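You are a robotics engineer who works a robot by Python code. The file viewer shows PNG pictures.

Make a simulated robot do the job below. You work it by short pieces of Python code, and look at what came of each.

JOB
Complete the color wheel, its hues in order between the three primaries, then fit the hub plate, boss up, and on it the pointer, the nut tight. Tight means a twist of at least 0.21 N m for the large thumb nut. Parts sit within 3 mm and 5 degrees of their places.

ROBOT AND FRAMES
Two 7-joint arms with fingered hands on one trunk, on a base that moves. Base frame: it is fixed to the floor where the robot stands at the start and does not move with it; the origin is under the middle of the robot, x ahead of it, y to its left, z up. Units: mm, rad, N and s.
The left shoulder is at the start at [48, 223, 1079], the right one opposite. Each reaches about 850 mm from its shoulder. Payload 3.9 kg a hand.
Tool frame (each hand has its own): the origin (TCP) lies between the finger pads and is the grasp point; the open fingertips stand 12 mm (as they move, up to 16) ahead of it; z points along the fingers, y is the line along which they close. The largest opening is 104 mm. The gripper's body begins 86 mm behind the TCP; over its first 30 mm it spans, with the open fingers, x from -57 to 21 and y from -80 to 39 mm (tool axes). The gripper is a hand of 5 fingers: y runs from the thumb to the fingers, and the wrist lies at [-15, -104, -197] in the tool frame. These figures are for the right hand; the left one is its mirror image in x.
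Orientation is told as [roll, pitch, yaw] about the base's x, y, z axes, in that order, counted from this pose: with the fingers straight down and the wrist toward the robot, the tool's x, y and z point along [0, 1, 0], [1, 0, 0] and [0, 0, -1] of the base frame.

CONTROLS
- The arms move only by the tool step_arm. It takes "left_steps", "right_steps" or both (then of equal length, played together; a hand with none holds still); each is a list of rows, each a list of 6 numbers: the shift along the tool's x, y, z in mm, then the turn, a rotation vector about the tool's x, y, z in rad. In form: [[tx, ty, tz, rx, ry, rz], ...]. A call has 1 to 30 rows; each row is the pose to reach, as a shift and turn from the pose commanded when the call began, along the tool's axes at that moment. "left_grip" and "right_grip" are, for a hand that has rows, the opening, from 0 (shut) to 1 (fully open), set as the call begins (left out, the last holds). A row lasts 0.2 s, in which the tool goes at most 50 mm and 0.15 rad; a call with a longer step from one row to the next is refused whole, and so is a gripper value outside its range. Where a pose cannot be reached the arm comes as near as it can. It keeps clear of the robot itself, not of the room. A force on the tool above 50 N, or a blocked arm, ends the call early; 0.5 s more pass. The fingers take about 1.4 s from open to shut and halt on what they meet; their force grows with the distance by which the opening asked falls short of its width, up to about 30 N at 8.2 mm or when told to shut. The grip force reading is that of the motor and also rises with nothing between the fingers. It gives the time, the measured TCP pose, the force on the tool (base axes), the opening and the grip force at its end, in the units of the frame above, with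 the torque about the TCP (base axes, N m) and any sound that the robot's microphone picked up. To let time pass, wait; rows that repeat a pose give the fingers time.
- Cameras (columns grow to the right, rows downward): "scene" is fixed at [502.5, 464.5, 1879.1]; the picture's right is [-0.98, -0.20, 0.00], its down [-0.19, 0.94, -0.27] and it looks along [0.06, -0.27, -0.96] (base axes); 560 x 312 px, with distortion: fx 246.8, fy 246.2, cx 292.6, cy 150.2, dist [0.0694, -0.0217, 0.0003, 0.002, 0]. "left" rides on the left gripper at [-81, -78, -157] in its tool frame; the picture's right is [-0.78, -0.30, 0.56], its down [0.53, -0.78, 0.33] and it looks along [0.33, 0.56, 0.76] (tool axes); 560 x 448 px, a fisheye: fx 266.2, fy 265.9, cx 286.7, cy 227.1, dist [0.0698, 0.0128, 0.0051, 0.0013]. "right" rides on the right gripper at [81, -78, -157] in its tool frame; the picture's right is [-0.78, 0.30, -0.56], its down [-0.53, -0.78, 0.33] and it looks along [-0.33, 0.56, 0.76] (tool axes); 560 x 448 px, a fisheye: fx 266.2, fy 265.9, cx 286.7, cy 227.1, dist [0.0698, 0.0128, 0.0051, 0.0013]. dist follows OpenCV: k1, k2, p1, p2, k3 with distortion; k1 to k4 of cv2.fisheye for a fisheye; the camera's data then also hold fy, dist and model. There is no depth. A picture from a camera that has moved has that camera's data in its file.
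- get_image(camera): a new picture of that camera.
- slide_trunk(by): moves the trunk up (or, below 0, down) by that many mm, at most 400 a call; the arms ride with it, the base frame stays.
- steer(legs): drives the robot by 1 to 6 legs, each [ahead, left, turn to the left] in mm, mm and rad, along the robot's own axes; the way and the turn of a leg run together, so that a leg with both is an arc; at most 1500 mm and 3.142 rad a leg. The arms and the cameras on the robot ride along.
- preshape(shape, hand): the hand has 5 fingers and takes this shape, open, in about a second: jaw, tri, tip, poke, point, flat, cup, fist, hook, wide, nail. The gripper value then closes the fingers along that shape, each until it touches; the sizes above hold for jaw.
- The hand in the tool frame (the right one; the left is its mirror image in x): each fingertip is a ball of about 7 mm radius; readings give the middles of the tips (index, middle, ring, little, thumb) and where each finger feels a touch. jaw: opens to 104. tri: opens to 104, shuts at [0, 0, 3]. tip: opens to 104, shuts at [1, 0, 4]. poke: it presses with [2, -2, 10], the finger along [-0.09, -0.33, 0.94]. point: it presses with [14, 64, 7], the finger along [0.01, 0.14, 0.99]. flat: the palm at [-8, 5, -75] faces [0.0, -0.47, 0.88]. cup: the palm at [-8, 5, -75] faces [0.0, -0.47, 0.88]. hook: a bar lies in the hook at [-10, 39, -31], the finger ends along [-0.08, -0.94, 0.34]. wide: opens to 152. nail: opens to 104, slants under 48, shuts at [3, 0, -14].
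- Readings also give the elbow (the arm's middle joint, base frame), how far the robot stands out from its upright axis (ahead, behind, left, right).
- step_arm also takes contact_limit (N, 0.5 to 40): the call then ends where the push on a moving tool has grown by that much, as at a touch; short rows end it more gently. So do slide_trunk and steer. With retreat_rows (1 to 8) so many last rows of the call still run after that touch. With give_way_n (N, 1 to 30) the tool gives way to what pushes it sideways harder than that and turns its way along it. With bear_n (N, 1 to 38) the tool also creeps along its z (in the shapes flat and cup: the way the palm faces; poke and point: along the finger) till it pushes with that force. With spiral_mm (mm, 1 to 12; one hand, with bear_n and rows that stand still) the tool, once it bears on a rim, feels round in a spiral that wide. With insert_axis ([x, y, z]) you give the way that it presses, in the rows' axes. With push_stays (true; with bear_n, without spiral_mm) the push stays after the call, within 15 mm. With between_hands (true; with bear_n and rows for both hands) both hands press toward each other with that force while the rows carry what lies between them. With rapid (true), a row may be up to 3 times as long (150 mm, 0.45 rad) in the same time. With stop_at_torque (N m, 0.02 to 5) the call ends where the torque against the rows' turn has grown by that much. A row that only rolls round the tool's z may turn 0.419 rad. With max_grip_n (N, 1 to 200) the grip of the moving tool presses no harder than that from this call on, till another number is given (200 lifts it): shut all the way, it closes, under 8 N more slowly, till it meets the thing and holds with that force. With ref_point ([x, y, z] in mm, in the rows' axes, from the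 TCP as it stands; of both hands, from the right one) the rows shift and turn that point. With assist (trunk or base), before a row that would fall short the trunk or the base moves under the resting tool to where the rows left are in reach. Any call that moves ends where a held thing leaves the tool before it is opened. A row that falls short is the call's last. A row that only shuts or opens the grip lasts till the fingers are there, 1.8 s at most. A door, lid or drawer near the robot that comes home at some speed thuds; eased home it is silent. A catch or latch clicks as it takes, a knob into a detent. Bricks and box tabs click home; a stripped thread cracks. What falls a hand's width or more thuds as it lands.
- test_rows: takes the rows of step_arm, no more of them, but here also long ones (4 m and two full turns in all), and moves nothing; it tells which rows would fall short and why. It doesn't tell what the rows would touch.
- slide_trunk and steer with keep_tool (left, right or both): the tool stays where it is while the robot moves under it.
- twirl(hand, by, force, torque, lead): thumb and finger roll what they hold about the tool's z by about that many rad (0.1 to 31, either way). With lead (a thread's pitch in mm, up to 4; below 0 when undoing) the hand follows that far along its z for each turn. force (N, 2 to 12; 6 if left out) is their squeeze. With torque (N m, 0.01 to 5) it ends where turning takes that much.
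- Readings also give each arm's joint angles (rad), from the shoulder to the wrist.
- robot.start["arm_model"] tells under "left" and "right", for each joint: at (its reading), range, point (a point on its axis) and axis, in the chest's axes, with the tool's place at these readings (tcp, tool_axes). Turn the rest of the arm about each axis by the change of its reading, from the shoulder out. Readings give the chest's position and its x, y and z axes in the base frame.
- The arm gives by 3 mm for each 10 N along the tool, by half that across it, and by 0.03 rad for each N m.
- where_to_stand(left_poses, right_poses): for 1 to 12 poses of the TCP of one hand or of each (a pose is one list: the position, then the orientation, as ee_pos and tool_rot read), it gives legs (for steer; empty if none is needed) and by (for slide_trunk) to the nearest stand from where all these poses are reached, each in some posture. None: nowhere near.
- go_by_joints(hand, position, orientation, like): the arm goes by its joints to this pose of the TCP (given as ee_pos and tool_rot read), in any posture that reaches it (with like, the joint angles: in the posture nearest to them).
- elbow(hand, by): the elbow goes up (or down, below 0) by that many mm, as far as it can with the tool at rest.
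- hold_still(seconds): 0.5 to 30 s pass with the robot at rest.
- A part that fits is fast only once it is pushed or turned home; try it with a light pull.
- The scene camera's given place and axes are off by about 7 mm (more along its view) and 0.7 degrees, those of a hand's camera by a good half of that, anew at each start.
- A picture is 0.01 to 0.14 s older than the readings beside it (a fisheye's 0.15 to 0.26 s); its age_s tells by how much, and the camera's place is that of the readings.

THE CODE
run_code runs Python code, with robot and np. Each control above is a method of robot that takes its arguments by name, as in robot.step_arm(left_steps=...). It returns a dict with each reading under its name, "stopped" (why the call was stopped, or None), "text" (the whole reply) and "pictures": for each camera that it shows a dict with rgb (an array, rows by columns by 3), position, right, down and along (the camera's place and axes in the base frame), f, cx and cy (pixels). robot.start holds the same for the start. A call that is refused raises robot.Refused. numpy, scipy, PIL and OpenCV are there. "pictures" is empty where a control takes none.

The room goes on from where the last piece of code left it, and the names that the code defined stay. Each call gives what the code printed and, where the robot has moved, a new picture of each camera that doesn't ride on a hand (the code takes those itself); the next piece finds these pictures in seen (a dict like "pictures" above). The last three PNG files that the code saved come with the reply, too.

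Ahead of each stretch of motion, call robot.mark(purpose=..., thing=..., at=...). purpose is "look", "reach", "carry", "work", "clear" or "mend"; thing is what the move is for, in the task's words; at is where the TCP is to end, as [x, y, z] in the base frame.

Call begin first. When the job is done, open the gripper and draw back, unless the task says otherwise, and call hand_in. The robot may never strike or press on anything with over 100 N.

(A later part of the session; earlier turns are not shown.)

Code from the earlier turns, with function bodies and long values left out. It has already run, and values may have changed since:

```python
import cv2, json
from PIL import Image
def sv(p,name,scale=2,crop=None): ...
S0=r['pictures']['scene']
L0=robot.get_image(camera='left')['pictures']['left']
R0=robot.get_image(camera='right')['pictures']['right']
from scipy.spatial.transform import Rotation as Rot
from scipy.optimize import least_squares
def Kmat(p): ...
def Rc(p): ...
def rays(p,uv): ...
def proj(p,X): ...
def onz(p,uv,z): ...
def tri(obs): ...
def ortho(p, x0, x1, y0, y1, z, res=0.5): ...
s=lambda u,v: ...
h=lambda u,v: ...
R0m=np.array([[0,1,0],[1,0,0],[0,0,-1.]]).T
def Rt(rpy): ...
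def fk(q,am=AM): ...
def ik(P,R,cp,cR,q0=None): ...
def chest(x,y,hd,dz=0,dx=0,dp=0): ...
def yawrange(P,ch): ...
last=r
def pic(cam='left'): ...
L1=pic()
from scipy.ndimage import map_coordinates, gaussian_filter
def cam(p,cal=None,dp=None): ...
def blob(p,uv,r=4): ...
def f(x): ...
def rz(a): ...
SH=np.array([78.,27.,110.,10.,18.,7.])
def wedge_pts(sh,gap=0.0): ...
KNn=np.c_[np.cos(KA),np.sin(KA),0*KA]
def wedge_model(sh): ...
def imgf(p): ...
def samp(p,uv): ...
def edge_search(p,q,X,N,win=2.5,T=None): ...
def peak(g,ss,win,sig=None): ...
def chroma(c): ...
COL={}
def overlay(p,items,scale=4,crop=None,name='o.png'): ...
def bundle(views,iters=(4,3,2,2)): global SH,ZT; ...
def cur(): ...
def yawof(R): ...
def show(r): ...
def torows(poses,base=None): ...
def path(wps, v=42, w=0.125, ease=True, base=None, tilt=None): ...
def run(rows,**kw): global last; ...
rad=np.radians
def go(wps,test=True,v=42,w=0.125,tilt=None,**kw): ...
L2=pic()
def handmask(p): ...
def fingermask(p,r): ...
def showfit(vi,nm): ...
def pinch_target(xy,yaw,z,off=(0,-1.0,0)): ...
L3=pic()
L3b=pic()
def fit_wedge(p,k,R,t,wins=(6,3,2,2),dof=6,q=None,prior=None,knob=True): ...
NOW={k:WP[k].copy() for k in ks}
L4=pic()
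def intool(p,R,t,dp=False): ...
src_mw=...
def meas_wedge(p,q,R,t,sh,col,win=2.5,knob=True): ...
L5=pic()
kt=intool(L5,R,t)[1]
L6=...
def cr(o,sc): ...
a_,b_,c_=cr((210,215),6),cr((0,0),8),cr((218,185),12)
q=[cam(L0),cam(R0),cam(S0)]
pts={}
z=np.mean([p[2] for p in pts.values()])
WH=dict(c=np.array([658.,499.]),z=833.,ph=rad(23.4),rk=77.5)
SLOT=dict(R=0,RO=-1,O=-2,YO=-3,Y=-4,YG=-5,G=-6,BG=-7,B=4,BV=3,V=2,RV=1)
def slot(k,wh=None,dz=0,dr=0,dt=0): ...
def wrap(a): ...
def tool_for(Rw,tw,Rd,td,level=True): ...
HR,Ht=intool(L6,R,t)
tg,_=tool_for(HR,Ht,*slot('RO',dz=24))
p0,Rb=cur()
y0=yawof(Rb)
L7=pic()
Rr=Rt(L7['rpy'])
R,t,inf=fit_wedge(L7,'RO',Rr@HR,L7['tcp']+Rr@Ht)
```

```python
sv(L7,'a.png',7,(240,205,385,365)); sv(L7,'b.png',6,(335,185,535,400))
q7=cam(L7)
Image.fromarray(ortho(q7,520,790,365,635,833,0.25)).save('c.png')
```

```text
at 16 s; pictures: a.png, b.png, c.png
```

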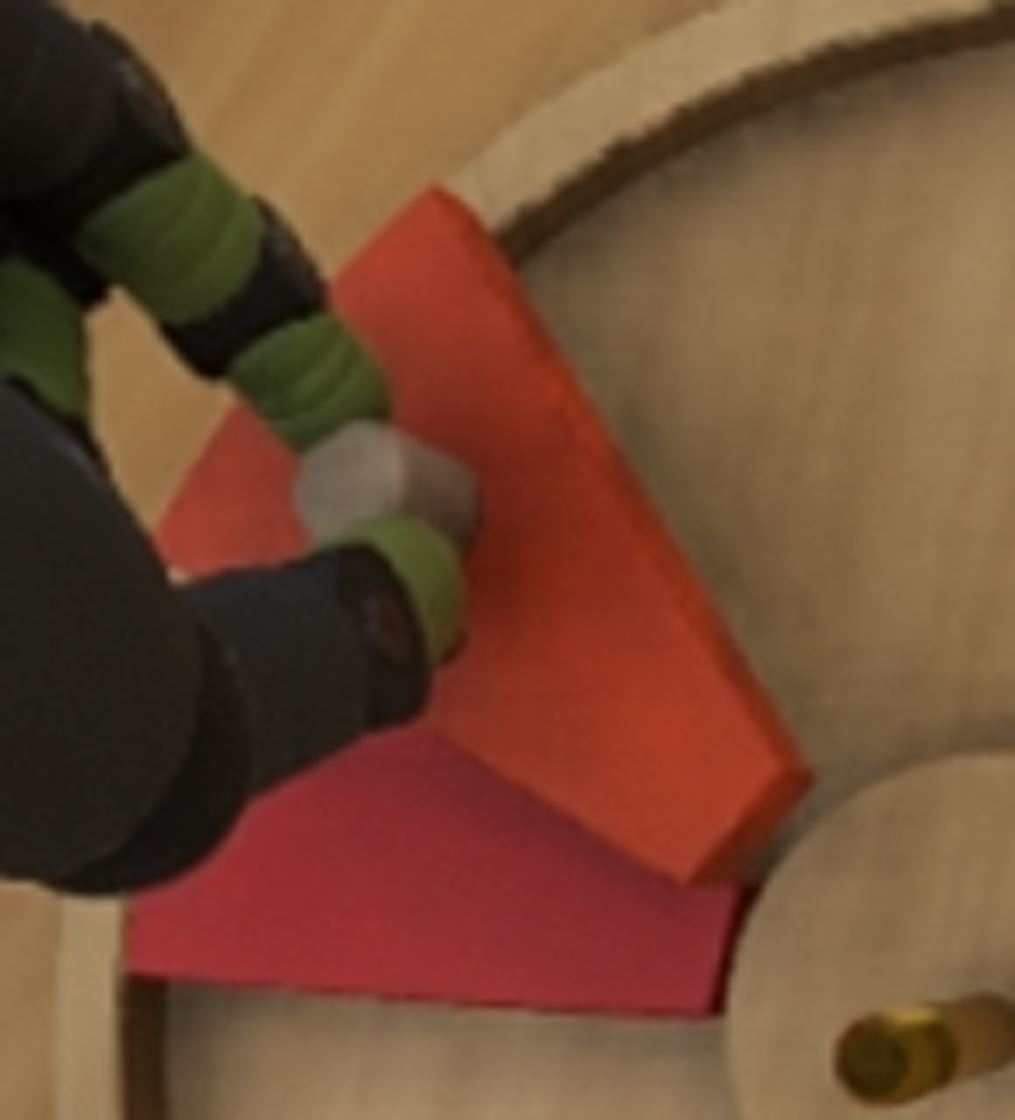

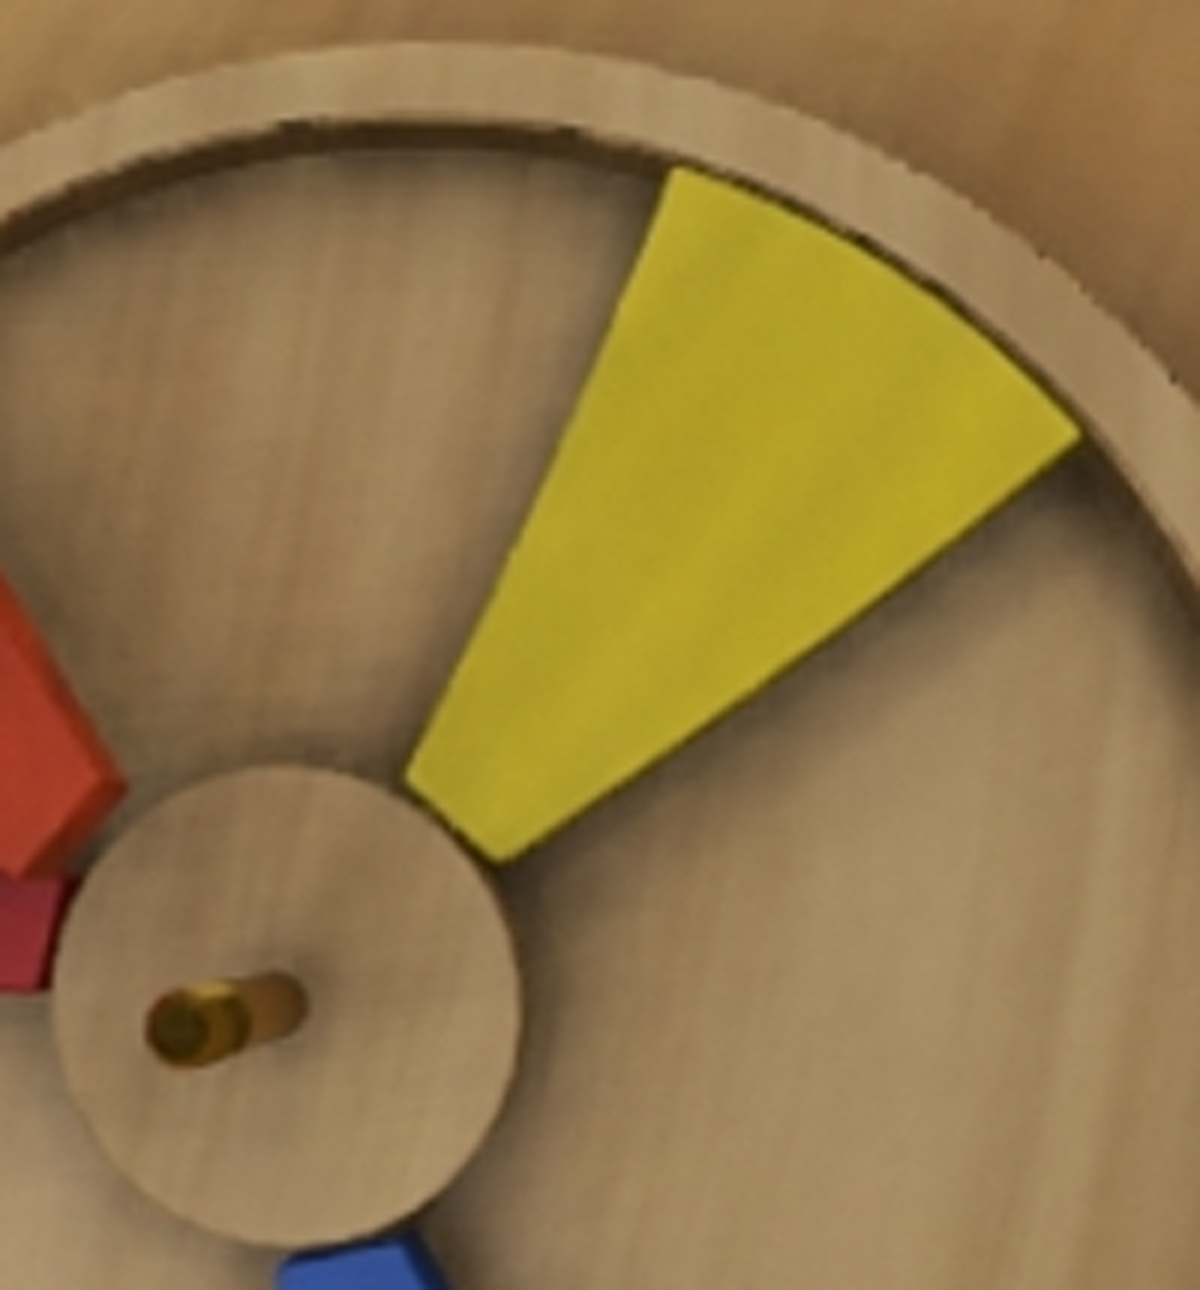

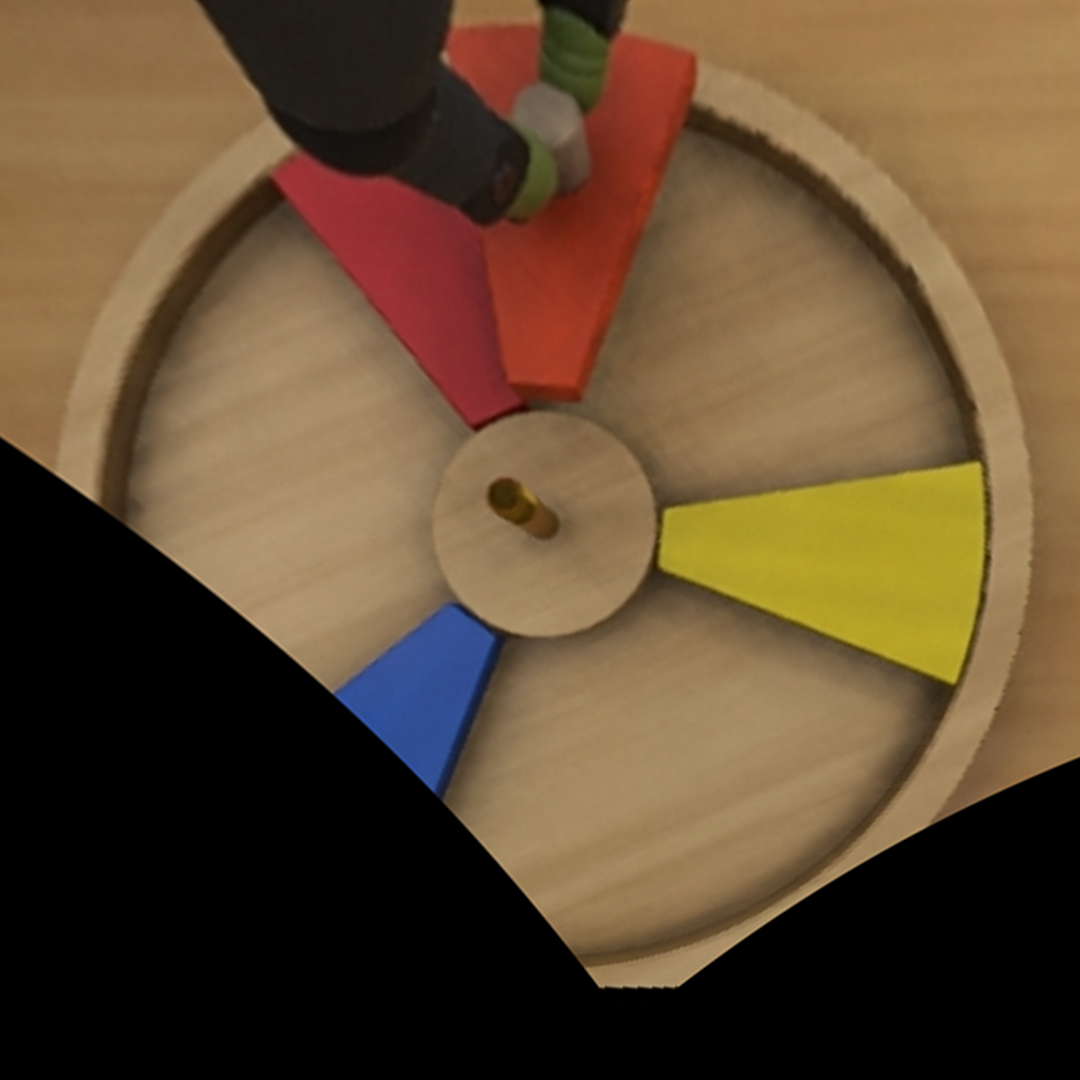

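```python
COL.update(R=np.array([165,45,55.]),Y=np.array([180,160,45.]),B=np.array([40,80,160.]))
WG=dict(ri=110.5,ro=121.5,rh=27.8,dzr=0.,dzh=0.)
CA=np.linspace(0,2*np.pi,120,endpoint=False);CN=np.c_[np.cos(CA),np.sin(CA),0*CA]
def wheel_pts(wh,wg):
    c=np.r_[wh['c'],wh['z']];P,N=wedge_pts(SH);X=[];Nn=[]
    for k in 'RYB':
        R,t=slot(k,wh);X.append(P@R.T+t);Nn.append(N@R.T)
    X+=[c+CN*wg['ri']+[0,0,wg['dzr']],c+CN*wg['ro']+[0,0,wg['dzr']],c+CN[::3]*wg['rh']+[0,0,wg['dzh']]];Nn+=[-CN,CN,CN[::3]]
    return np.concatenate(X),np.concatenate(Nn)
PLACED={}
def occl(p,q,held=None):
    m=p['mask'].copy() if 'mask' in p else np.zeros(p['rgb'].shape[:2],np.uint8)
    def hull(X,d):
        mm=np.zeros_like(m);cv2.fillConvexPoly(mm,cv2.convexHull(np.clip(proj(q,X),-2000,2000).round().astype(np.int32)),1);return cv2.dilate(mm,np.ones((d,d),np.uint8))
    if held is not None: m|=hull(held,11)
    for k in PLACED:
        R,t=slot(k);m|=hull(np.r_[t+KNn*6.5,t+KNn*6.5+[0,0,16]],7)
    c=np.r_[WH['c'],WH['z']];m|=hull(np.r_[c+KNn*3.5,c+KNn*3.5+[0,0,35]],7)
    return m
def meas_wheel(p,q,wh,wg,win,m):
    X,N=wheel_pts(wh,wg);u,n,ss,pr=edge_search(p,q,X,N,win)
    g=np.linalg.norm(gaussian_filter(pr,(0,1.4,0),order=(0,1,0)),axis=2)*4
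    gl=-gaussian_filter(pr.mean(2),(0,1.4),order=(0,1))*4*1.7   # bright inside -> dark outside
    wood=np.arange(len(X))>=138
    g=np.where(wood[:,None],np.maximum(gl,0),g)
    off,i,st=peak(g,ss,win,win*.7)
    ok=(st>5)&(np.abs(off)<win)&(u[:,0]>5)&(u[:,0]<554)&(u[:,1]>5)&(u[:,1]<p['rgb'].shape[0]-6)
    ok&=map_coordinates(m,[u[:,1],u[:,0]],order=0,mode='nearest')==0
    j=np.arange(len(i));cin=pr[j,np.clip(i-8,0,None)];v=cin-cin.mean(1,keepdims=True);v/=np.linalg.norm(v,axis=1)[:,None]+1e-6
    for a,k in enumerate('RYB'):
        c=COL[k]-COL[k].mean();c/=np.linalg.norm(c);ok[46*a:46*a+46]&=v[46*a:46*a+46]@c>.95
    c=np.array([165,135,95.]);c-=c.mean();c/=np.linalg.norm(c);ok[138:]&=v[138:]@c>.95
    ok&=pr.sum(2).min(1)>25
    w=np.ones(len(X));w[258:378]=.6
    idx=np.where(ok)[0];return idx,u[idx]+n[idx]*off[idx,None],n[idx],w[idx]
def rob(e): return np.sign(e)*np.sqrt(np.log1p(e*e))
def heldX(R,t): return wedge_model(SH)[0]@R.T+t
def fit_wheel(p,held=None,wins=(4,2.5,2),full=False,q=None,wh0=None):
    q=cam(p) if q is None else q;m=occl(p,q,held);wh=dict(WH if wh0 is None else wh0);wg=dict(WG)
    for win in wins:
        idx,u,n,w=meas_wheel(p,q,wh,wg,win,m)
        def un(x):
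            a=dict(wh,c=wh['c']+x[:2],z=wh['z']+x[2],ph=wh['ph']+x[3]/100);b=dict(wg)
            if full:
                a['rk']=wh['rk']+x[4]
                for j,kk in enumerate(wg): b[kk]=wg[kk]+x[5+j]
            return a,b
        def f(x):
            a,b=un(x);e=np.sum((proj(q,wheel_pts(a,b)[0][idx])-u)*n,1)*w/.4
            return np.r_[rob(e),(a['z']-WH['z'])/1.0,x*.02]
        sol=least_squares(f,np.zeros(10 if full else 4));wh,wg=un(sol.x)
    sd=np.sqrt(np.diag(np.linalg.pinv(sol.jac.T@sol.jac)))
    return wh,wg,dict(n=len(idx),rms=np.sqrt(np.mean(sol.fun**2)).round(2),sd=sd.round(2),u=u,m=proj(q,wheel_pts(wh,wg)[0][idx]))
wh,wg,iw=fit_wheel(L7,heldX(R,t),full=True);print(wh,np.degrees(wh['ph']),wg,iw['n'],iw['rms'],iw['sd'])
overlay(L7,[(iw['m'],(255,255,255)),(iw['u'],(0,0,255)),(inf['m'],(255,255,255)),(inf['u'],(0,255,0))],4,name='a.png')
```

```text
{'c': array([659.01729769, 499.23791678]), 'z': np.float64(833.5038618706997), 'ph': np.float64(0.4083594737166165), 'rk': np.float64(78.41744729687669)} 23.397274368145595 {'ri': np.float64(111.05493252660048), 'ro': np.float64(122.04702434852572), 'rh': np.float64(28.09407879464363), 'dzr': np.float64(0.029339025757647547), 'dzh': np.float64(-0.8793248777280493)} 229 0.54 [0.06 0.07 0.26 0.07 0.11 0.2  0.24 0.07 0.32 0.37]
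at 16 s; pictures: a.png
```

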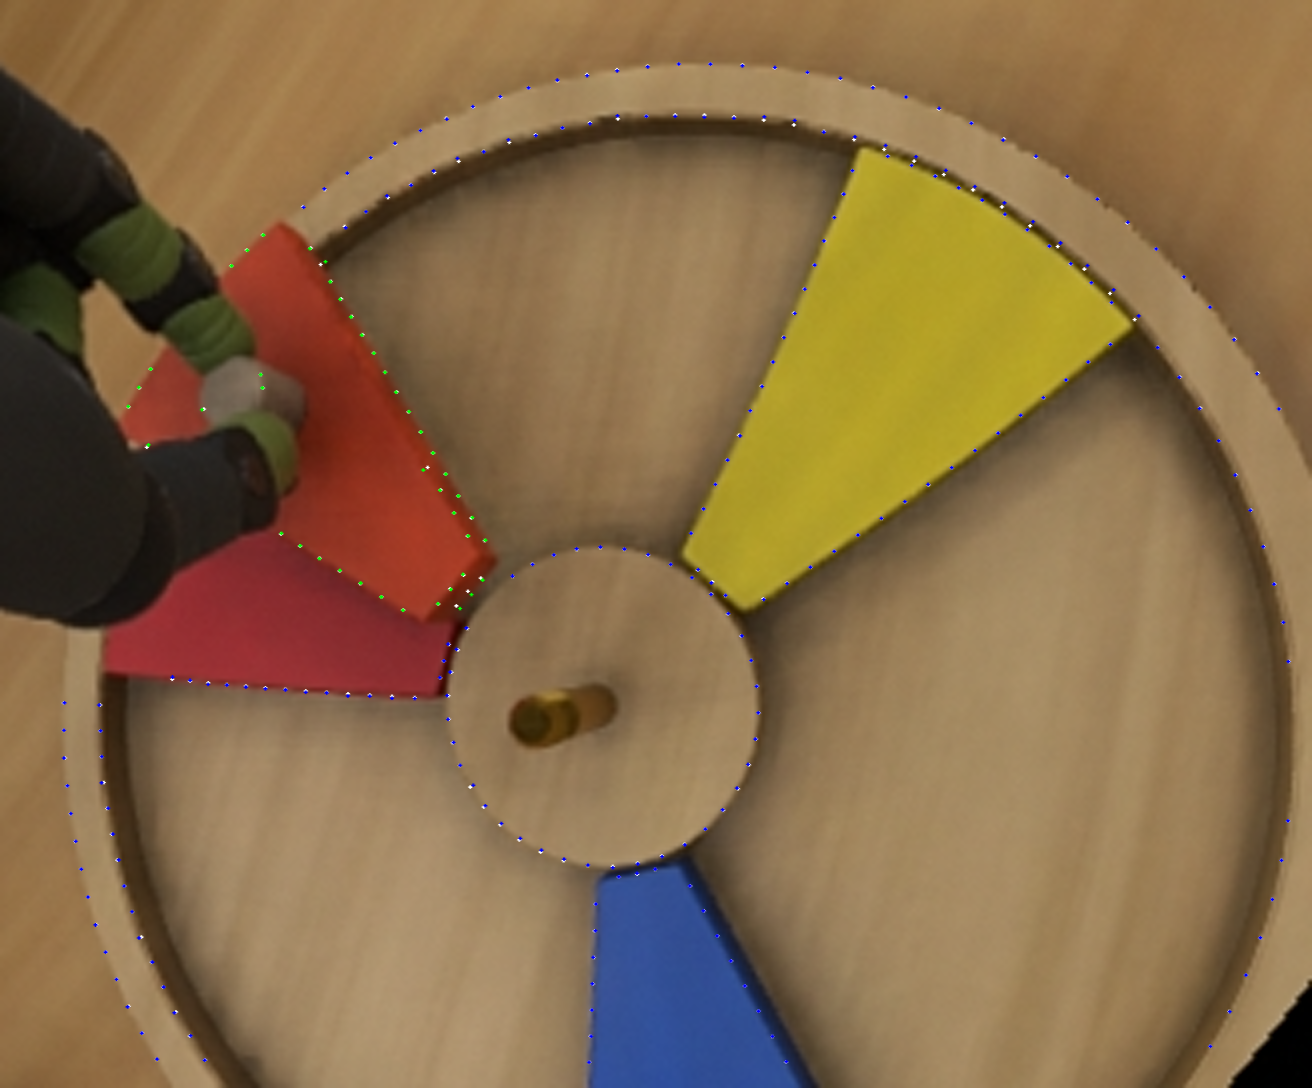

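```python
WH=dict(wh);WG=dict(wg,dzr=0.,dzh=-0.3)
def fit_held(p,k,HR,Ht,wins=(4,2.5,2,2),sz=1.5,stilt=2.0):
    q=cam(p);P,_=wedge_model(SH);Rr=Rt(p['rpy']);hR=HR.copy();ht=Ht.copy();yc=(p['tips'][0][1]+p['tips'][4][1])/2-0.15
    for win in wins:
        idx,u,n,w=meas_wedge(p,q,Rr@hR,p['tcp']+Rr@ht,SH,COL[k],win)
        un=lambda x:(Rot.from_rotvec(x[3:]/100).as_matrix()@hR,ht+x[:3])
        def f(x):
            a,b=un(x);e=np.sum((proj(q,(P[idx]@a.T+b)@Rr.T+p['tcp'])-u)*n,1)*w/.45
            ax=a[:,2];yk=b[1]+ax[1]*(b[2]-3.5)
            return np.r_[rob(e),(yk-yc)/.4,(b[2]-Ht[2])/sz,ax[:2]/rad(stilt)]
        sol=least_squares(f,np.zeros(6));hR,ht=un(sol.x)
    sd=np.sqrt(np.diag(np.linalg.pinv(sol.jac.T@sol.jac)))
    return hR,ht,dict(n=len(idx),rms=np.sqrt(np.mean(sol.fun**2)).round(2),sd=sd.round(2),u=u,m=proj(q,(P[idx]@hR.T+ht)@Rr.T+p['tcp']))
def lpic():
    p=pic();fingermask(p,last);p['tips']=last['left_fingertips'];return p
L7['tips']=last['left_fingertips']
def relto(k,R,t,wh):
    Rs,ts=slot(k,wh);tb=t-R[:,2]*SH[3]+[0,0,SH[3]];d=Rs.T@(tb-ts);e=Rot.from_matrix(Rs.T@R).as_euler('xyz',degrees=True)
    return d,e
def look(k,name='a.png',p=None,**kw):
    global HR,Ht,LP,LWH
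    p=lpic() if p is None else p;LP=p
    HR,Ht,ih=fit_held(p,k,HR,Ht,**kw);Rr=Rt(p['rpy']);R,t=Rr@HR,p['tcp']+Rr@Ht
    wh,_,iw=fit_wheel(p,heldX(R,t));LWH=wh
    d,e=relto(k,R,t,wh)
    print('held',Ht.round(1),ih['n'],ih['rms'],ih['sd'],'| wheel',wh['c'].round(1),round(wh['z'],1),np.degrees(wh['ph']).round(2),iw['n'],iw['rms'])
    print('   rel to slot (out,ccw,up)',d.round(2),'rpy deg',e.round(1))
    if name: overlay(p,[(iw['m'],(255,255,255)),(iw['u'],(0,0,255)),(ih['m'],(255,255,255)),(ih['u'],(0,255,0))],4,crop=[200,170,460,400],name=name)
    return wh
wh=look('RO',p=L7,name=None)
tg,_=tool_for(HR,Ht,*slot('RO',wh,dz=11.5,dr=-0.3,dt=-0.8));print(np.round(tg,2))
go([tg],v=8)
wh=look('RO')
```

```text
held [-3.5  0.8 15.9] 44 0.55 [0.34 0.26 0.71 1.23 0.94 0.57] | wheel [659.  499.2] 833.5 23.4 228 0.56
   rel to slot (out,ccw,up) [-3.04 -0.36 22.8 ] rpy deg [0.5 1.8 1.7]
[ 7.3752e+02  4.9291e+02  8.6090e+02 -5.1000e-01]
t 16.9 stop: None pos [737.5, 493.2, 860.0] rot [-0.002, 0.003, -0.507] F [0.1, 0.2, -0.1] M [0.0, 0.0, -0.01] gap 11.8 gf 11.9
  q [1.173, 1.826, -1.295, 1.276, 2.244, -0.897, -0.852] elb [357.9, 497.6, 1115.6] tips [-0.9, 12.9, 3.7] [-1.6, -10.0, 2.1]
  > left_touch: [[-1.5, 9.0, 3.2], -, -, -, [-0.9, -4.7, 2.5]]
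  > left joints allow a turn about the tool's z of: [1.047, -2.443]
held [-1.9  1.  15.4] 41 0.43 [0.34 0.26 0.71 1.24 1.04 0.58] | wheel [660.1 500.2] 831.6 23.45 213 0.65
   rel to slot (out,ccw,up) [-0.93 -0.2  13.01] rpy deg [0.8 2.1 0.3]
at 17 s; pictures: scene, a.png
```

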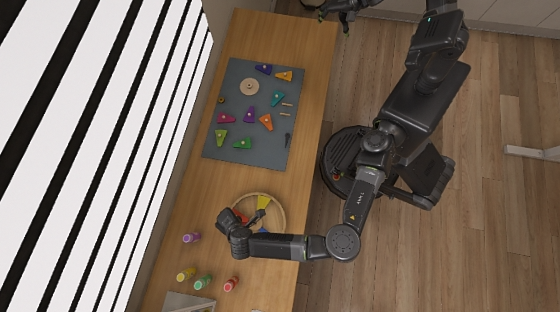

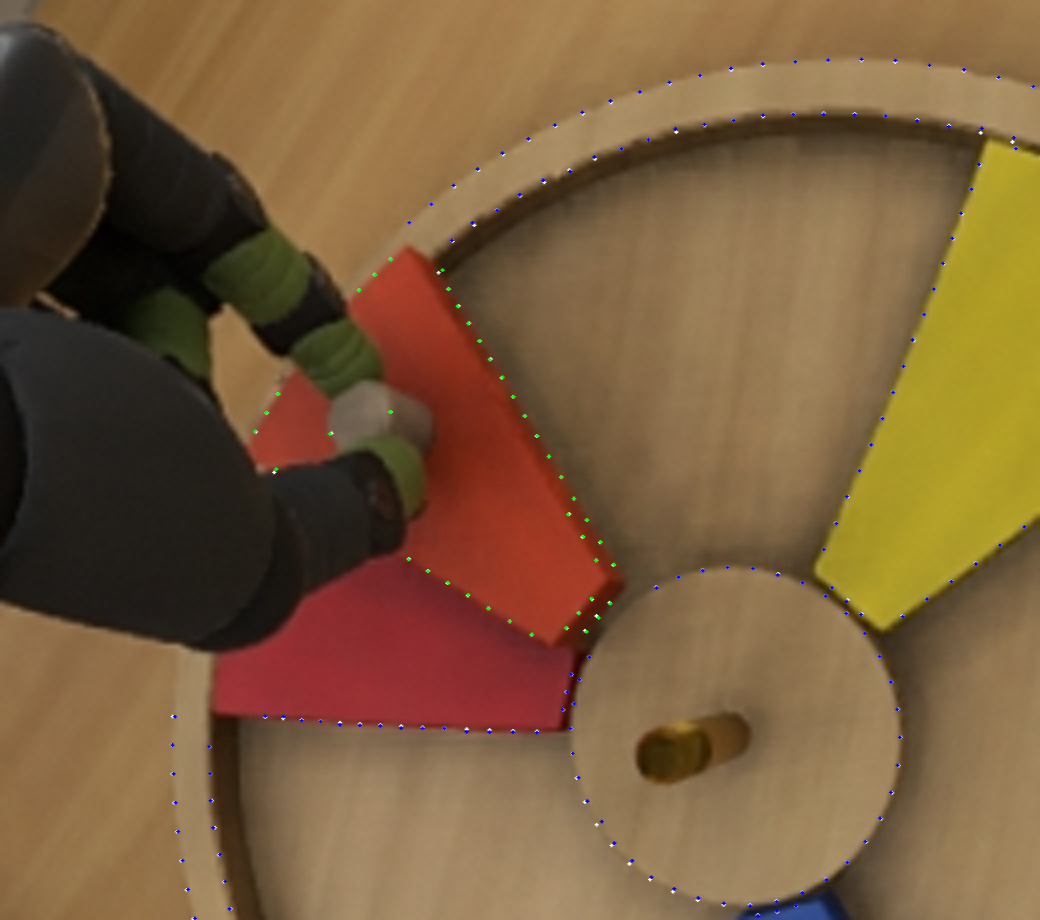

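```python
L8=LP
allp=[L0,L1,L2,L3,L4,L5,L6,L7,L8]
A=np.array([Rt(p['rpy']).T@(p['position']-p['tcp']) for p in allp]);print(A.round(1),A.mean(0),A.std(0))
Rm=Rot.from_matrix([Rt(p['rpy']).T@Rc(p) for p in allp]);print(((Rm*Rm.mean().inv()).as_rotvec()*1000).round(1))
for i in range(3):
    p=pic();print(p['position'],p['right'],p['along'])
print(L8['position'],L8['right'])
print(L3['position'],L3b['position'],L5['position'],L6['position'])
```

```text
[[ -82.6  -78.9 -155.9]
 [ -82.4  -80.1 -156.4]
 [ -81.2  -79.2 -156.2]
 [ -80.6  -78.4 -156.8]
 [ -80.6  -77.1 -156.8]
 [ -82.3  -78.3 -157. ]
 [ -81.8  -78.3 -157.3]
 [ -83.3  -78.5 -156.6]
 [ -81.8  -78.  -156.5]] [ -81.85596661  -78.53698107 -156.60670061] [0.86845133 0.78472794 0.40164522]
[[-0.8  0.7 -1.2]
 [-1.8  1.1  0.3]
 [ 2.5 -0.6 -0.5]
 [ 1.1 -0.8  0.7]
 [ 0.4  0.2  0.3]
 [-1.6  1.1 -1.6]
 [-0.1 -1.4  0.9]
 [ 0.7 -0.5  1.7]
 [-0.5  0.2 -0.6]]
[ 630.1  459.6 1016.9] [-0.6375 -0.535  -0.5544] [ 0.6455  0.022  -0.7635]
[ 630.1  459.6 1016.9] [-0.6375 -0.535  -0.5544] [ 0.6455  0.022  -0.7635]
[ 630.1  459.6 1016.9] [-0.6375 -0.535  -0.5544] [ 0.6455  0.022  -0.7635]
[ 630.1  459.6 1016.9] [-0.6375 -0.535  -0.5544]
[672.1  92.2 992. ] [672.1  92.2 992. ] [666.5  43.2 991.4] [666.5  43.2 991.4]
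at 17 s; pictures: none, as the robot has not moved
```

```python
MT=A.mean(0);MR=Rm.mean().as_matrix()
def fixp(p):
    Rr=Rc(p)@MR.T;p['tcp_read']=p.get('tcp_read',p['tcp']);p['tcp']=p['position']-Rr@MT;p['rpy']=Rot.from_matrix(Rr@R0m.T).as_euler('xyz');return p
def lpic():
    global last
    p=fixp(pic());fingermask(p,last);p['tips']=last['left_fingertips'];last=dict(last,left_ee_pos=p['tcp'].round(2).tolist(),left_tool_rot=p['rpy'].round(4).tolist());return p
for p in allp: fixp(p);print((p['tcp']-p['tcp_read']).round(1),end=' ')
print()
wh=look('RO',p=L7,name=None);wh=look('RO',p=L8,name=None)
for i in range(2): wh=look('RO',name=None);print(LP['age_s'],np.abs(LP['rgb'].astype(float)-L8['rgb']).mean())
for p in (L7,L8):
    Rr=Rt(p['rpy']);a,b,iw=fit_wheel(p,heldX(Rr@HR,p['tcp']+Rr@Ht),full=True);print(a,b,iw['rms'])
```

```text
[-0.4 -0.6 -0.6] [-1.3  0.1  0. ] [-1.2 -0.1 -0.6] [-0.6  0.9  0. ] [0.4 1.9 0.1] [0.4 0.1 0.6] [ 0.4 -0.   0.6] [-0.7 -1.5 -0.1] [ 0.5 -0.2 -0. ] 
held [-1.8  0.9 16.1] 44 0.53 [0.35 0.26 0.71 1.25 0.95 0.58] | wheel [659.  499.2] 833.5 23.4 229 0.56
   rel to slot (out,ccw,up) [-2.87 -0.29 22.51] rpy deg [0.4 1.6 1.7]
held [-1.9  0.7 15.8] 41 0.45 [0.35 0.26 0.72 1.24 1.04 0.59] | wheel [660.1 500.2] 831.6 23.45 213 0.65
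   rel to slot (out,ccw,up) [-0.64 -0.14 12.56] rpy deg [0.8 1.9 0.2]
held [-1.9  0.6 15.7] 42 0.47 [0.34 0.26 0.7  1.21 1.03 0.58] | wheel [660.1 500.2] 831.6 23.46 213 0.64
   rel to slot (out,ccw,up) [-0.7  -0.18 12.71] rpy deg [0.7 2.  0.2]
0.202 6.111326796343538
held [-1.9  0.6 15.6] 42 0.46 [0.34 0.26 0.69 1.21 1.03 0.57] | wheel [660.1 500.2] 831.6 23.44 213 0.64
   rel to slot (out,ccw,up) [-0.78 -0.13 12.82] rpy deg [0.8 2.1 0.3]
0.202 0.984250106292517
{'c': array([659.01004354, 499.23329959]), 'z': np.float64(833.5461726517642), 'ph': np.float64(0.40837967893548566), 'rk': np.float64(78.4051219666325)} {'ri': np.float64(111.04401403563054), 'ro': np.float64(122.04126494173663), 'rh': np.float64(28.08529696436938), 'dzr': np.float64(-0.00485092490284527), 'dzh': np.float64(-0.9773802135101363)} 0.54
{'c': array([659.60063821, 499.41787987]), 'z': np.float64(835.1008929750493), 'ph': np.float64(0.4091336408435077), 'rk': np.float64(77.99822460068313)} {'ri': np.float64(110.29483496658686), 'ro': np.float64(120.62930307845838), 'rh': np.float64(27.479640903704567), 'dzr': np.float64(-1.5818110742997982), 'dzh': np.float64(-0.5791972141053935)} 0.62
at 17 s; pictures: none, as the robot has not moved
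```

```python
def fit_wheel(p,held=None,wins=(4,2.5,2),full=False,wh0=None):
    q=cam(p);m=occl(p,q,held);wh=dict(WH if wh0 is None else wh0);wg=dict(WG);tl=np.zeros(2)
    piv=p['tcp']+Rt(p['rpy'])@[0,0,20] if 'tcp' in p else q['position']
    def qq(tl):
        dR=Rot.from_rotvec([tl[0]/1000,tl[1]/1000,0]).as_matrix();r=dict(q);r['position']=piv+dR@(q['position']-piv);r['right'],r['down'],r['along']=(dR@Rc(q)).T;return r
    for win in wins:
        idx,u,n,w=meas_wheel(p,qq(tl),wh,wg,win,m)
        def un(x):
            a=dict(wh,c=wh['c']+x[:2],z=wh['z']+x[2],ph=wh['ph']+x[3]/100);b=dict(wg)
            if full:
                a['rk']=wh['rk']+x[6]
                for j,kk in enumerate(wg): b[kk]=wg[kk]+x[7+j]
            return a,b,tl+x[4:6]
        def f(x):
            a,b,c=un(x);e=np.sum((proj(qq(c),wheel_pts(a,b)[0][idx])-u)*n,1)*w/.4
            return np.r_[rob(e),(a['z']-WH['z'])/1.0,c/3,x*.02]
        sol=least_squares(f,np.zeros(12 if full else 6));wh,wg,tl=un(sol.x)
    sd=np.sqrt(np.diag(np.linalg.pinv(sol.jac.T@sol.jac)));wh['tl']=tl
    return wh,wg,dict(n=len(idx),rms=np.sqrt(np.mean(sol.fun**2)).round(2),sd=sd.round(2),u=u,m=proj(qq(tl),wheel_pts(wh,wg)[0][idx]))
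wh=look('RO',p=L7,name=None);print(wh['tl']);wh=look('RO',name=None);print(wh['tl'])
def descend(tg,step=2.0,lim=3,first=None,**kw):
    p0,Rb=cur();y0=yawof(Rb);d=np.array(tg[:3])-p0;n=int(np.ceil(abs(d[2])/step));poses=[]
    for i in range(1,n+1):
        f_=min(1,i/1.0);poses.append((p0+np.r_[d[:2]*f_,d[2]*i/n],rz((tg[3]-y0)*f_)@Rb))
    return run(torows(poses),contact_limit=lim,**kw)
def aim(k,wh,**kw):
    # shift and turn that takes the held wedge's bottom to its slot
    p0,Rb=cur();R,t=Rb@HR,p0+Rb@Ht;Rs,ts=slot(k,wh,**kw);da=wrap(np.arctan2(Rs[1,0],Rs[0,0])-np.arctan2(R[1,0],R[0,0]))
    tb=t-R[:,2]*SH[3]+[0,0,SH[3]]
    return [*(ts-rz(da)@(tb-p0)),yawof(Rb)+da]
tg=aim('RO',wh,dz=-0.8,dr=-0.45,dt=-0.8);print(np.round(tg,2),cur()[0])
descend(tg)
wh=look('RO')
```

```text
held [-1.7  0.9 16.2] 44 0.53 [0.35 0.26 0.71 1.25 0.95 0.58] | wheel [659.  499.2] 833.5 23.4 229 0.55
   rel to slot (out,ccw,up) [-2.84 -0.27 22.45] rpy deg [0.3 1.6 1.7]
[-0.18255382  0.34302593]
held [-1.8  0.6 15.8] 43 0.49 [0.34 0.26 0.69 1.21 1.01 0.57] | wheel [660.1 500.4] 831.6 23.42 214 0.59
   rel to slot (out,ccw,up) [-0.64 -0.24 12.58] rpy deg [0.6 1.9 0.2]
[4.59997184 2.43664434]
[ 7.3814e+02  4.9245e+02  8.4657e+02 -5.1000e-01] [738.   493.03 859.95]
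t 19.2 stop: stopped in row 7 (left hand): the force on the tool changed by as much as was asked; the commanded pose now lies on the row's line, as far along as the tool got pos [738.3, 492.1, 848.1] rot [-0.002, 0.001, -0.515] F [0.1, 0.4, 2.6] M [-0.02, -0.01, -0.03] gap 12.4 gf 11.9
  q [1.175, 1.815, -1.332, 1.274, 2.269, -0.869, -0.881] elb [362.5, 496.1, 1110.2] tips [-0.7, 11.9, 3.0] [-0.8, -11.3, 1.6]
  > left_touch: [[-1.2, 8.1, 3.4], -, -, -, [-0.8, -5.5, 2.0]]
  > left joints allow a turn about the tool's z of: [1.047, -0.524]
  > stopped in row 7 (left hand): the force on the tool changed by as much as was asked; the commanded pose now lies on the row's line, as far along as the tool got
held [-2.   0.7 14. ] 37 0.4 [0.37 0.28 0.8  1.64 0.96 0.67] | wheel [661.2 498.9] 832.9 23.52 209 0.6
   rel to slot (out,ccw,up) [ 0.54 -2.3   1.25] rpy deg [ 0.6 -2.1 -0.3]
at 19 s; pictures: scene, a.png
```

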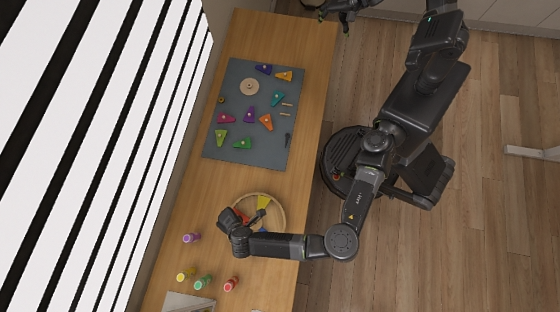

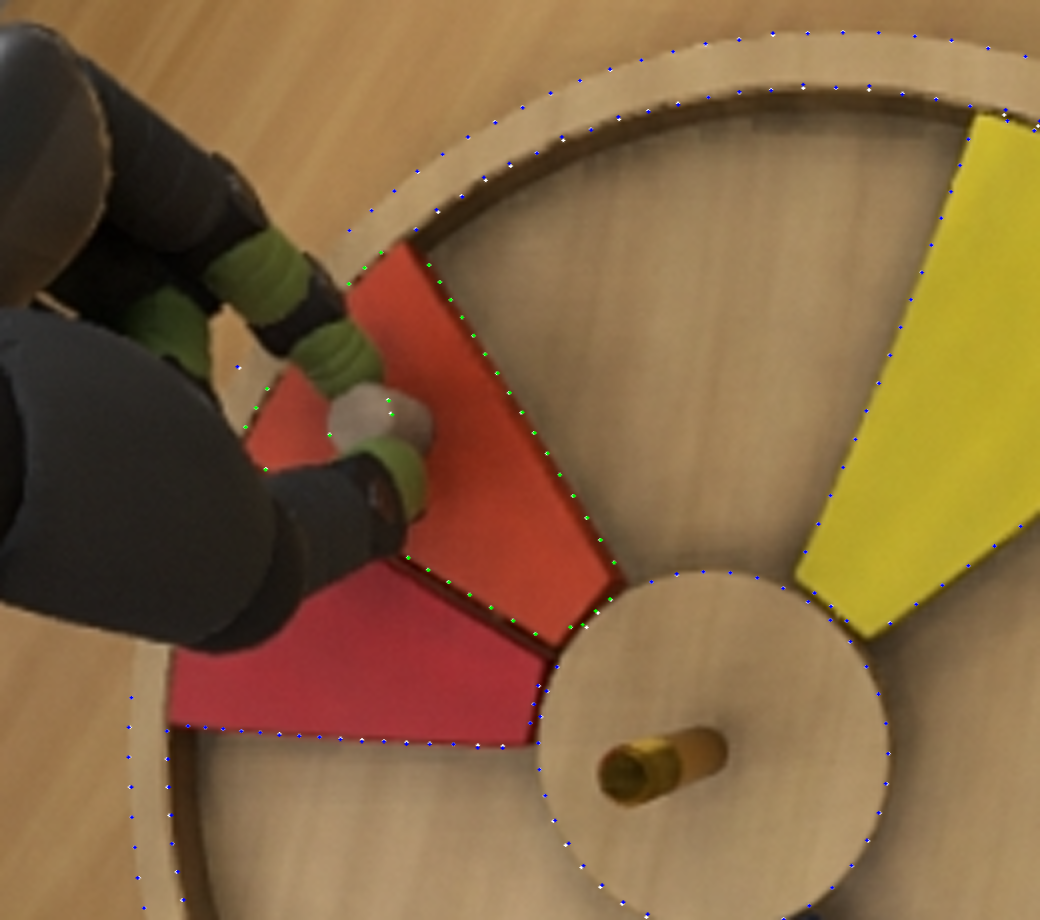

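```python
print(LP['tcp'],LP['tcp_read'],wh['tl'])
robot.mark(purpose='work',thing='red-orange wedge',at=[738,494,848])
p0,Rb=cur();Rs,_=slot('RO',wh);d=Rs@[-0.6,2.6,0]
run(torows([(p0+d*f_+[0,0,0.3],Rb) for f_ in (.5,1)]))
wh=look('RO');print(LP['tcp'],LP['tcp_read'],wh['tl'])
```

```text
[739.5370462  489.81252845 848.11773962] [738.3 492.1 848.1] [4.93860934 0.19506544]
t 19.9 stop: None pos [738.6, 492.9, 846.9] rot [-0.004, 0.001, -0.515] F [0.5, -0.8, 1.4] M [-0.01, 0.01, -0.03] gap 12.4 gf 11.4
  q [1.176, 1.812, -1.332, 1.262, 2.274, -0.876, -0.89] elb [367.4, 492.8, 1112.8] tips [-0.7, 11.9, 3.0] [-0.8, -11.3, 1.6]
  > left_touch: [[-1.0, 8.2, 2.5], -, -, -, [-0.8, -5.6, 2.4]]
  > left joints allow a turn about the tool's z of: [1.047, -0.524]
held [-2.4  0.5 13.5] 37 0.37 [0.37 0.27 0.77 1.54 1.13 0.62] | wheel [659.  500.5] 832.1 23.45 209 0.65
   rel to slot (out,ccw,up) [ 0.25 -1.3   1.77] rpy deg [ 0.3 -1.4 -0.7]
[737.64166462 492.61977561 847.34008872] [738.6 492.9 846.9] [4.74663426 0.62322073]
at 20 s; pictures: scene, a.png
```

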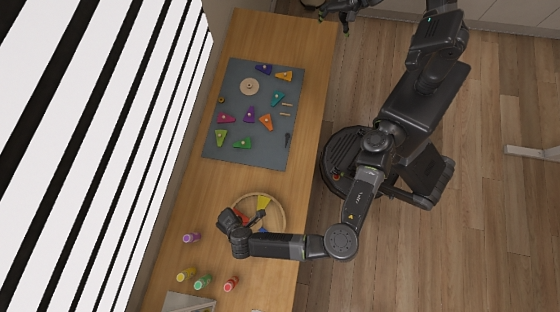

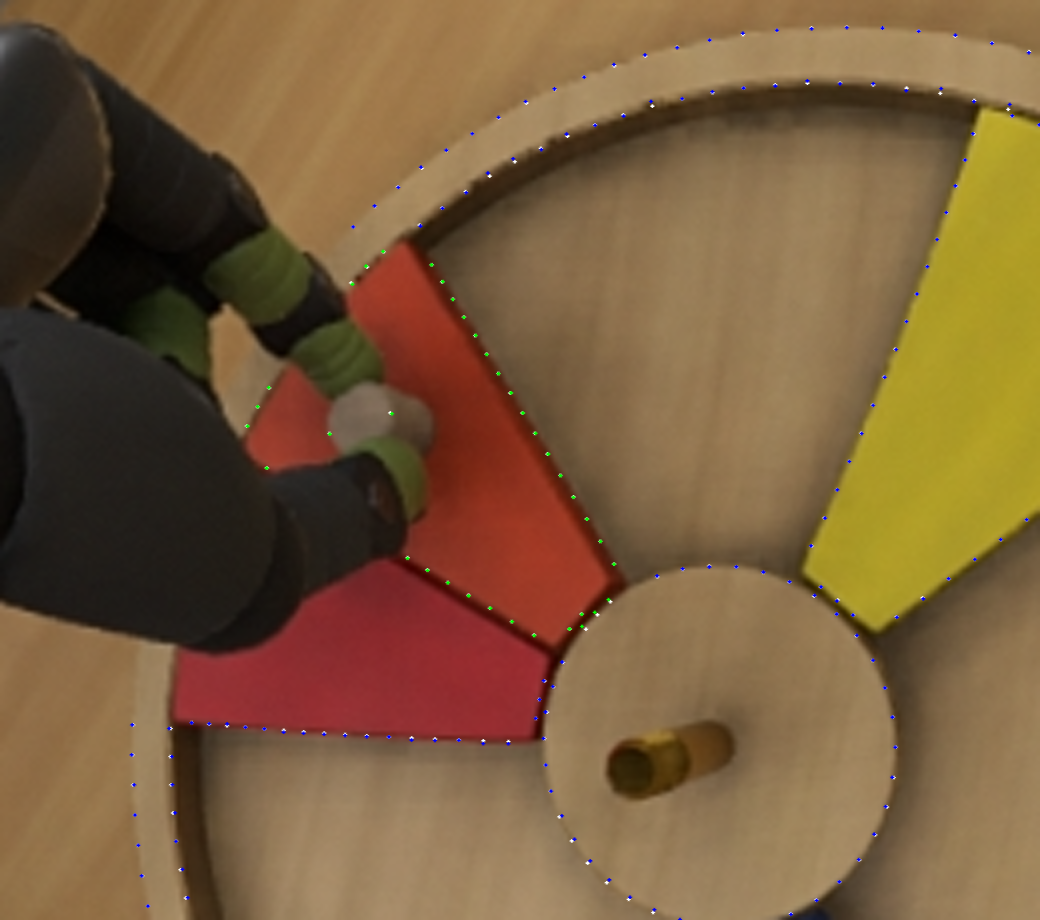

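```python
def fixp(p):
    if 'raw' not in p: p['raw']=(p['position'].copy(),Rc(p))
    Rr=Rt(p['rpy']);p['position']=p['tcp']+Rr@MT;p['right'],p['down'],p['along']=(Rr@MR).T;p.pop('dp',None);return p
def lpic():
    p=fixp(pic());fingermask(p,last);p['tips']=last['left_fingertips'];return p
for p in allp:
    p['tcp']=p['tcp_read'];fixp(p)
p0,Rb=cur();Rs,_=slot('RO',wh);d=Rs@[-0.2,1.8,0]
run(torows([(p0+d,Rb)]))
wh=look('RO');print(wh['tl'])
```

```text
t 20.5 stop: None pos [737.5, 495.6, 848.5] rot [-0.006, 0.004, -0.516] F [0.1, -3.4, 0.9] M [-0.04, -0.04, 0.01] gap 12.4 gf 11.9
  q [1.178, 1.81, -1.332, 1.251, 2.279, -0.883, -0.897] elb [366.4, 495.2, 1109.4] tips [-0.7, 11.9, 3.0] [-0.8, -11.3, 1.6]
  > left_touch: [[-1.5, 7.8, 3.7], -, -, -, [-1.8, -6.1, 1.5]]
  > left joints allow a turn about the tool's z of: [0.873, -0.524]
held [-2.6  0.8 14. ] 38 0.36 [0.34 0.26 0.67 1.32 1.05 0.58] | wheel [658.6 501.7] 833.1 23.45 210 0.64
   rel to slot (out,ccw,up) [0.52 0.13 1.41] rpy deg [-0.5 -1.7 -0.1]
[5.49622297 0.29390472]
at 20 s; pictures: scene, a.png
```

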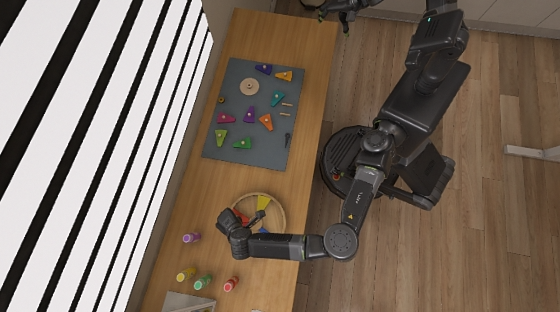

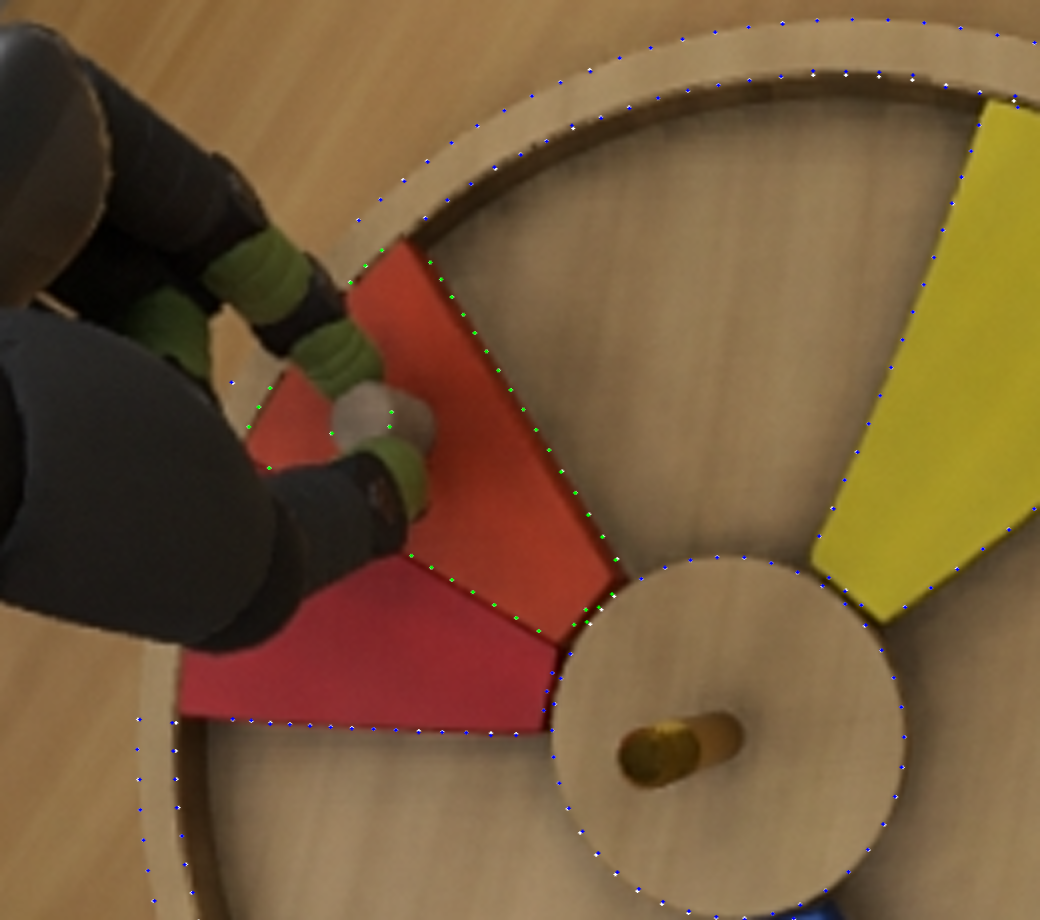

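```python
robot.mark(purpose='clear',thing='red-orange wedge',at=[738,495,880])
run([[0]*6],left_grip=0.29)
def check(k,name='a.png',p=None,quiet=False):
    p=lpic() if p is None else p;R,t=slot(k);wh,_,iw=fit_wheel(p,heldX(R,t));R,t=slot(k,wh)
    out=[]
    for dof in (6,3):
        R2,t2,inf=fit_wedge(p,k,R,t,dof=dof,wins=(4,2.5,2));d,e=relto(k,R2,t2,wh);print(k,dof,'rel',d.round(2),e.round(1),inf['n'],inf['rms'],inf['sd'])
    print('wheel',wh['c'].round(1),round(wh['z'],1),np.degrees(wh['ph']).round(2),wh['tl'].round(1),iw['n'],iw['rms'])
    if name: overlay(p,[(iw['m'],(255,255,255)),(iw['u'],(0,0,255)),(inf['m'],(255,255,255)),(inf['u'],(0,255,0))],4,crop=[200,170,460,400],name=name)
    return np.r_[d[:2],rad(e[2])],p
PLACED['RO'],L11=check('RO')
```

```text
t 22.0 stop: None pos [739.6, 496.2, 849.2] rot [-0.002, 0.004, -0.515] F [0.2, -0.2, -0.2] M [0.02, 0.0, -0.03] gap 31.5 gf 0.0
  q [1.178, 1.81, -1.332, 1.25, 2.276, -0.885, -0.899] elb [366.4, 495.2, 1109.4] tips [-0.4, 22.3, 3.7] [0.6, -23.1, 2.5]
  > left_mean force: [-0.1, -0.73, 0.36]
  > left joints allow a turn about the tool's z of: [0.873, -0.524]
RO 6 rel [-0.06 -0.22  1.17] [-0.1 -3.9 -0.7] 51 0.43 [0.42 0.14 0.6  0.71 0.65 0.36]
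RO 3 rel [-0.93  0.01  0.  ] [0.  0.  0.1] 52 0.51 [0.1  0.07 0.33]
wheel [660.8 499.7] 833.2 23.46 [3.6 0.1] 205 0.59
at 22 s; pictures: scene, a.png
```

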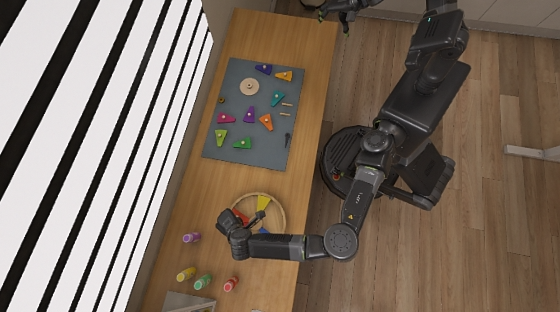

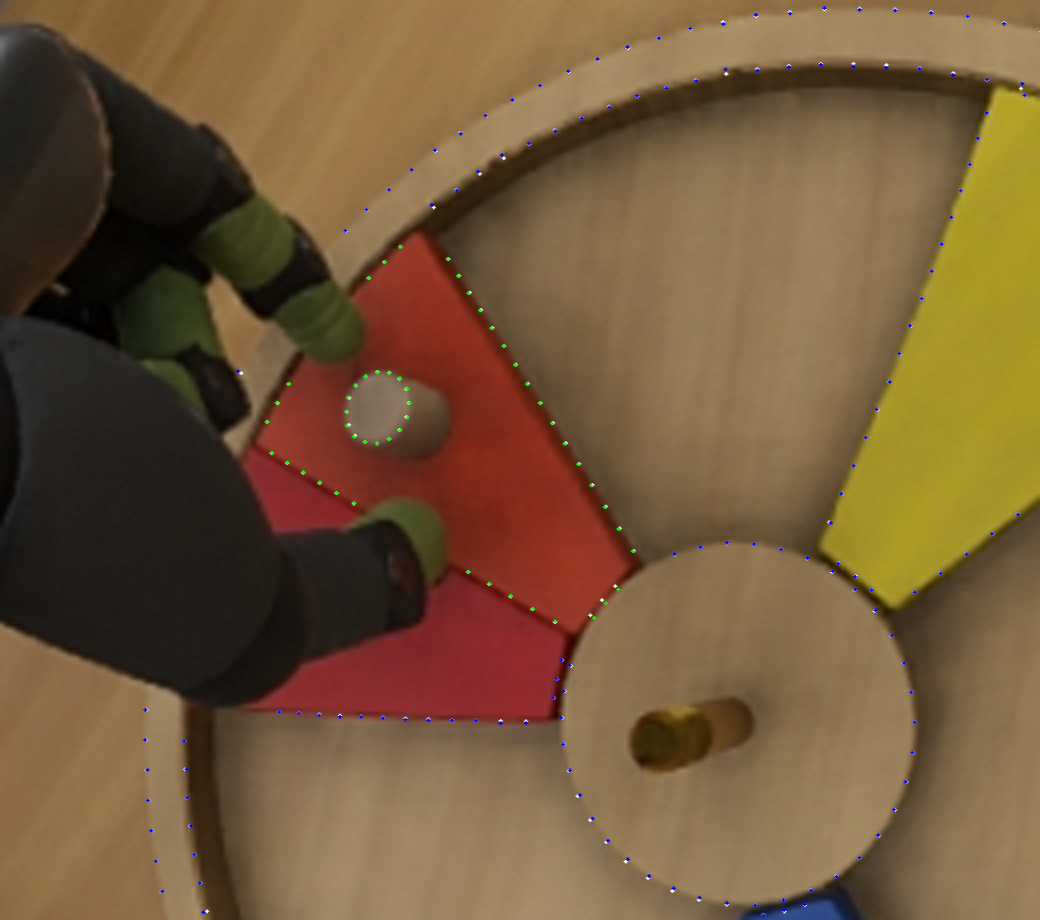

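```python
def to_wedge(k,yaw,via=None,zh=868,**kw):
    p0,Rb=cur();y0=yawof(Rb);tg=pinch_target(NOW[k][:2],yaw,zh,off=(-1.5,0.5,0));d=np.array(tg[:2])-p0[:2];L=np.linalg.norm(d);e=d/L
    robot.mark(purpose='reach',thing=NAMES[k]+' wedge',at=[round(tg[0]),round(tg[1]),834])
    wps=[[*(p0[:2]+e*1.5),p0[2]+20,y0],[*(p0[:2]+e*55),897,y0+(yaw-y0)*.12]]+(via or [])+[[*(tg[:2]-e*45),888,yaw-(yaw-y0)*.08],tg]
    return go(wps,**kw)
NAMES=dict(RO='red-orange',O='orange',YO='yellow-orange',YG='yellow-green',G='green',BG='blue-green',BV='blue-violet',V='violet',RV='red-violet')
r=to_wedge('YO',rad(-55))
if r: L12=lpic();sv(L12,'l.png')
```

```text
t 27.0 stop: None pos [681.0, -191.8, 867.6] rot [-0.004, -0.001, -0.956] F [0.0, 0.0, 0.3] M [0.01, 0.0, 0.02] gap 31.5 gf 0.1
  q [1.335, 0.483, -1.1, 1.695, 0.942, -1.323, 0.532] elb [593.6, 190.8, 975.2] tips [-0.4, 22.3, 3.7] [0.6, -23.1, 2.5]
  > left joints allow a turn about the tool's z of: [2.094, -2.618]
at 27 s; pictures: scene, l.png
```

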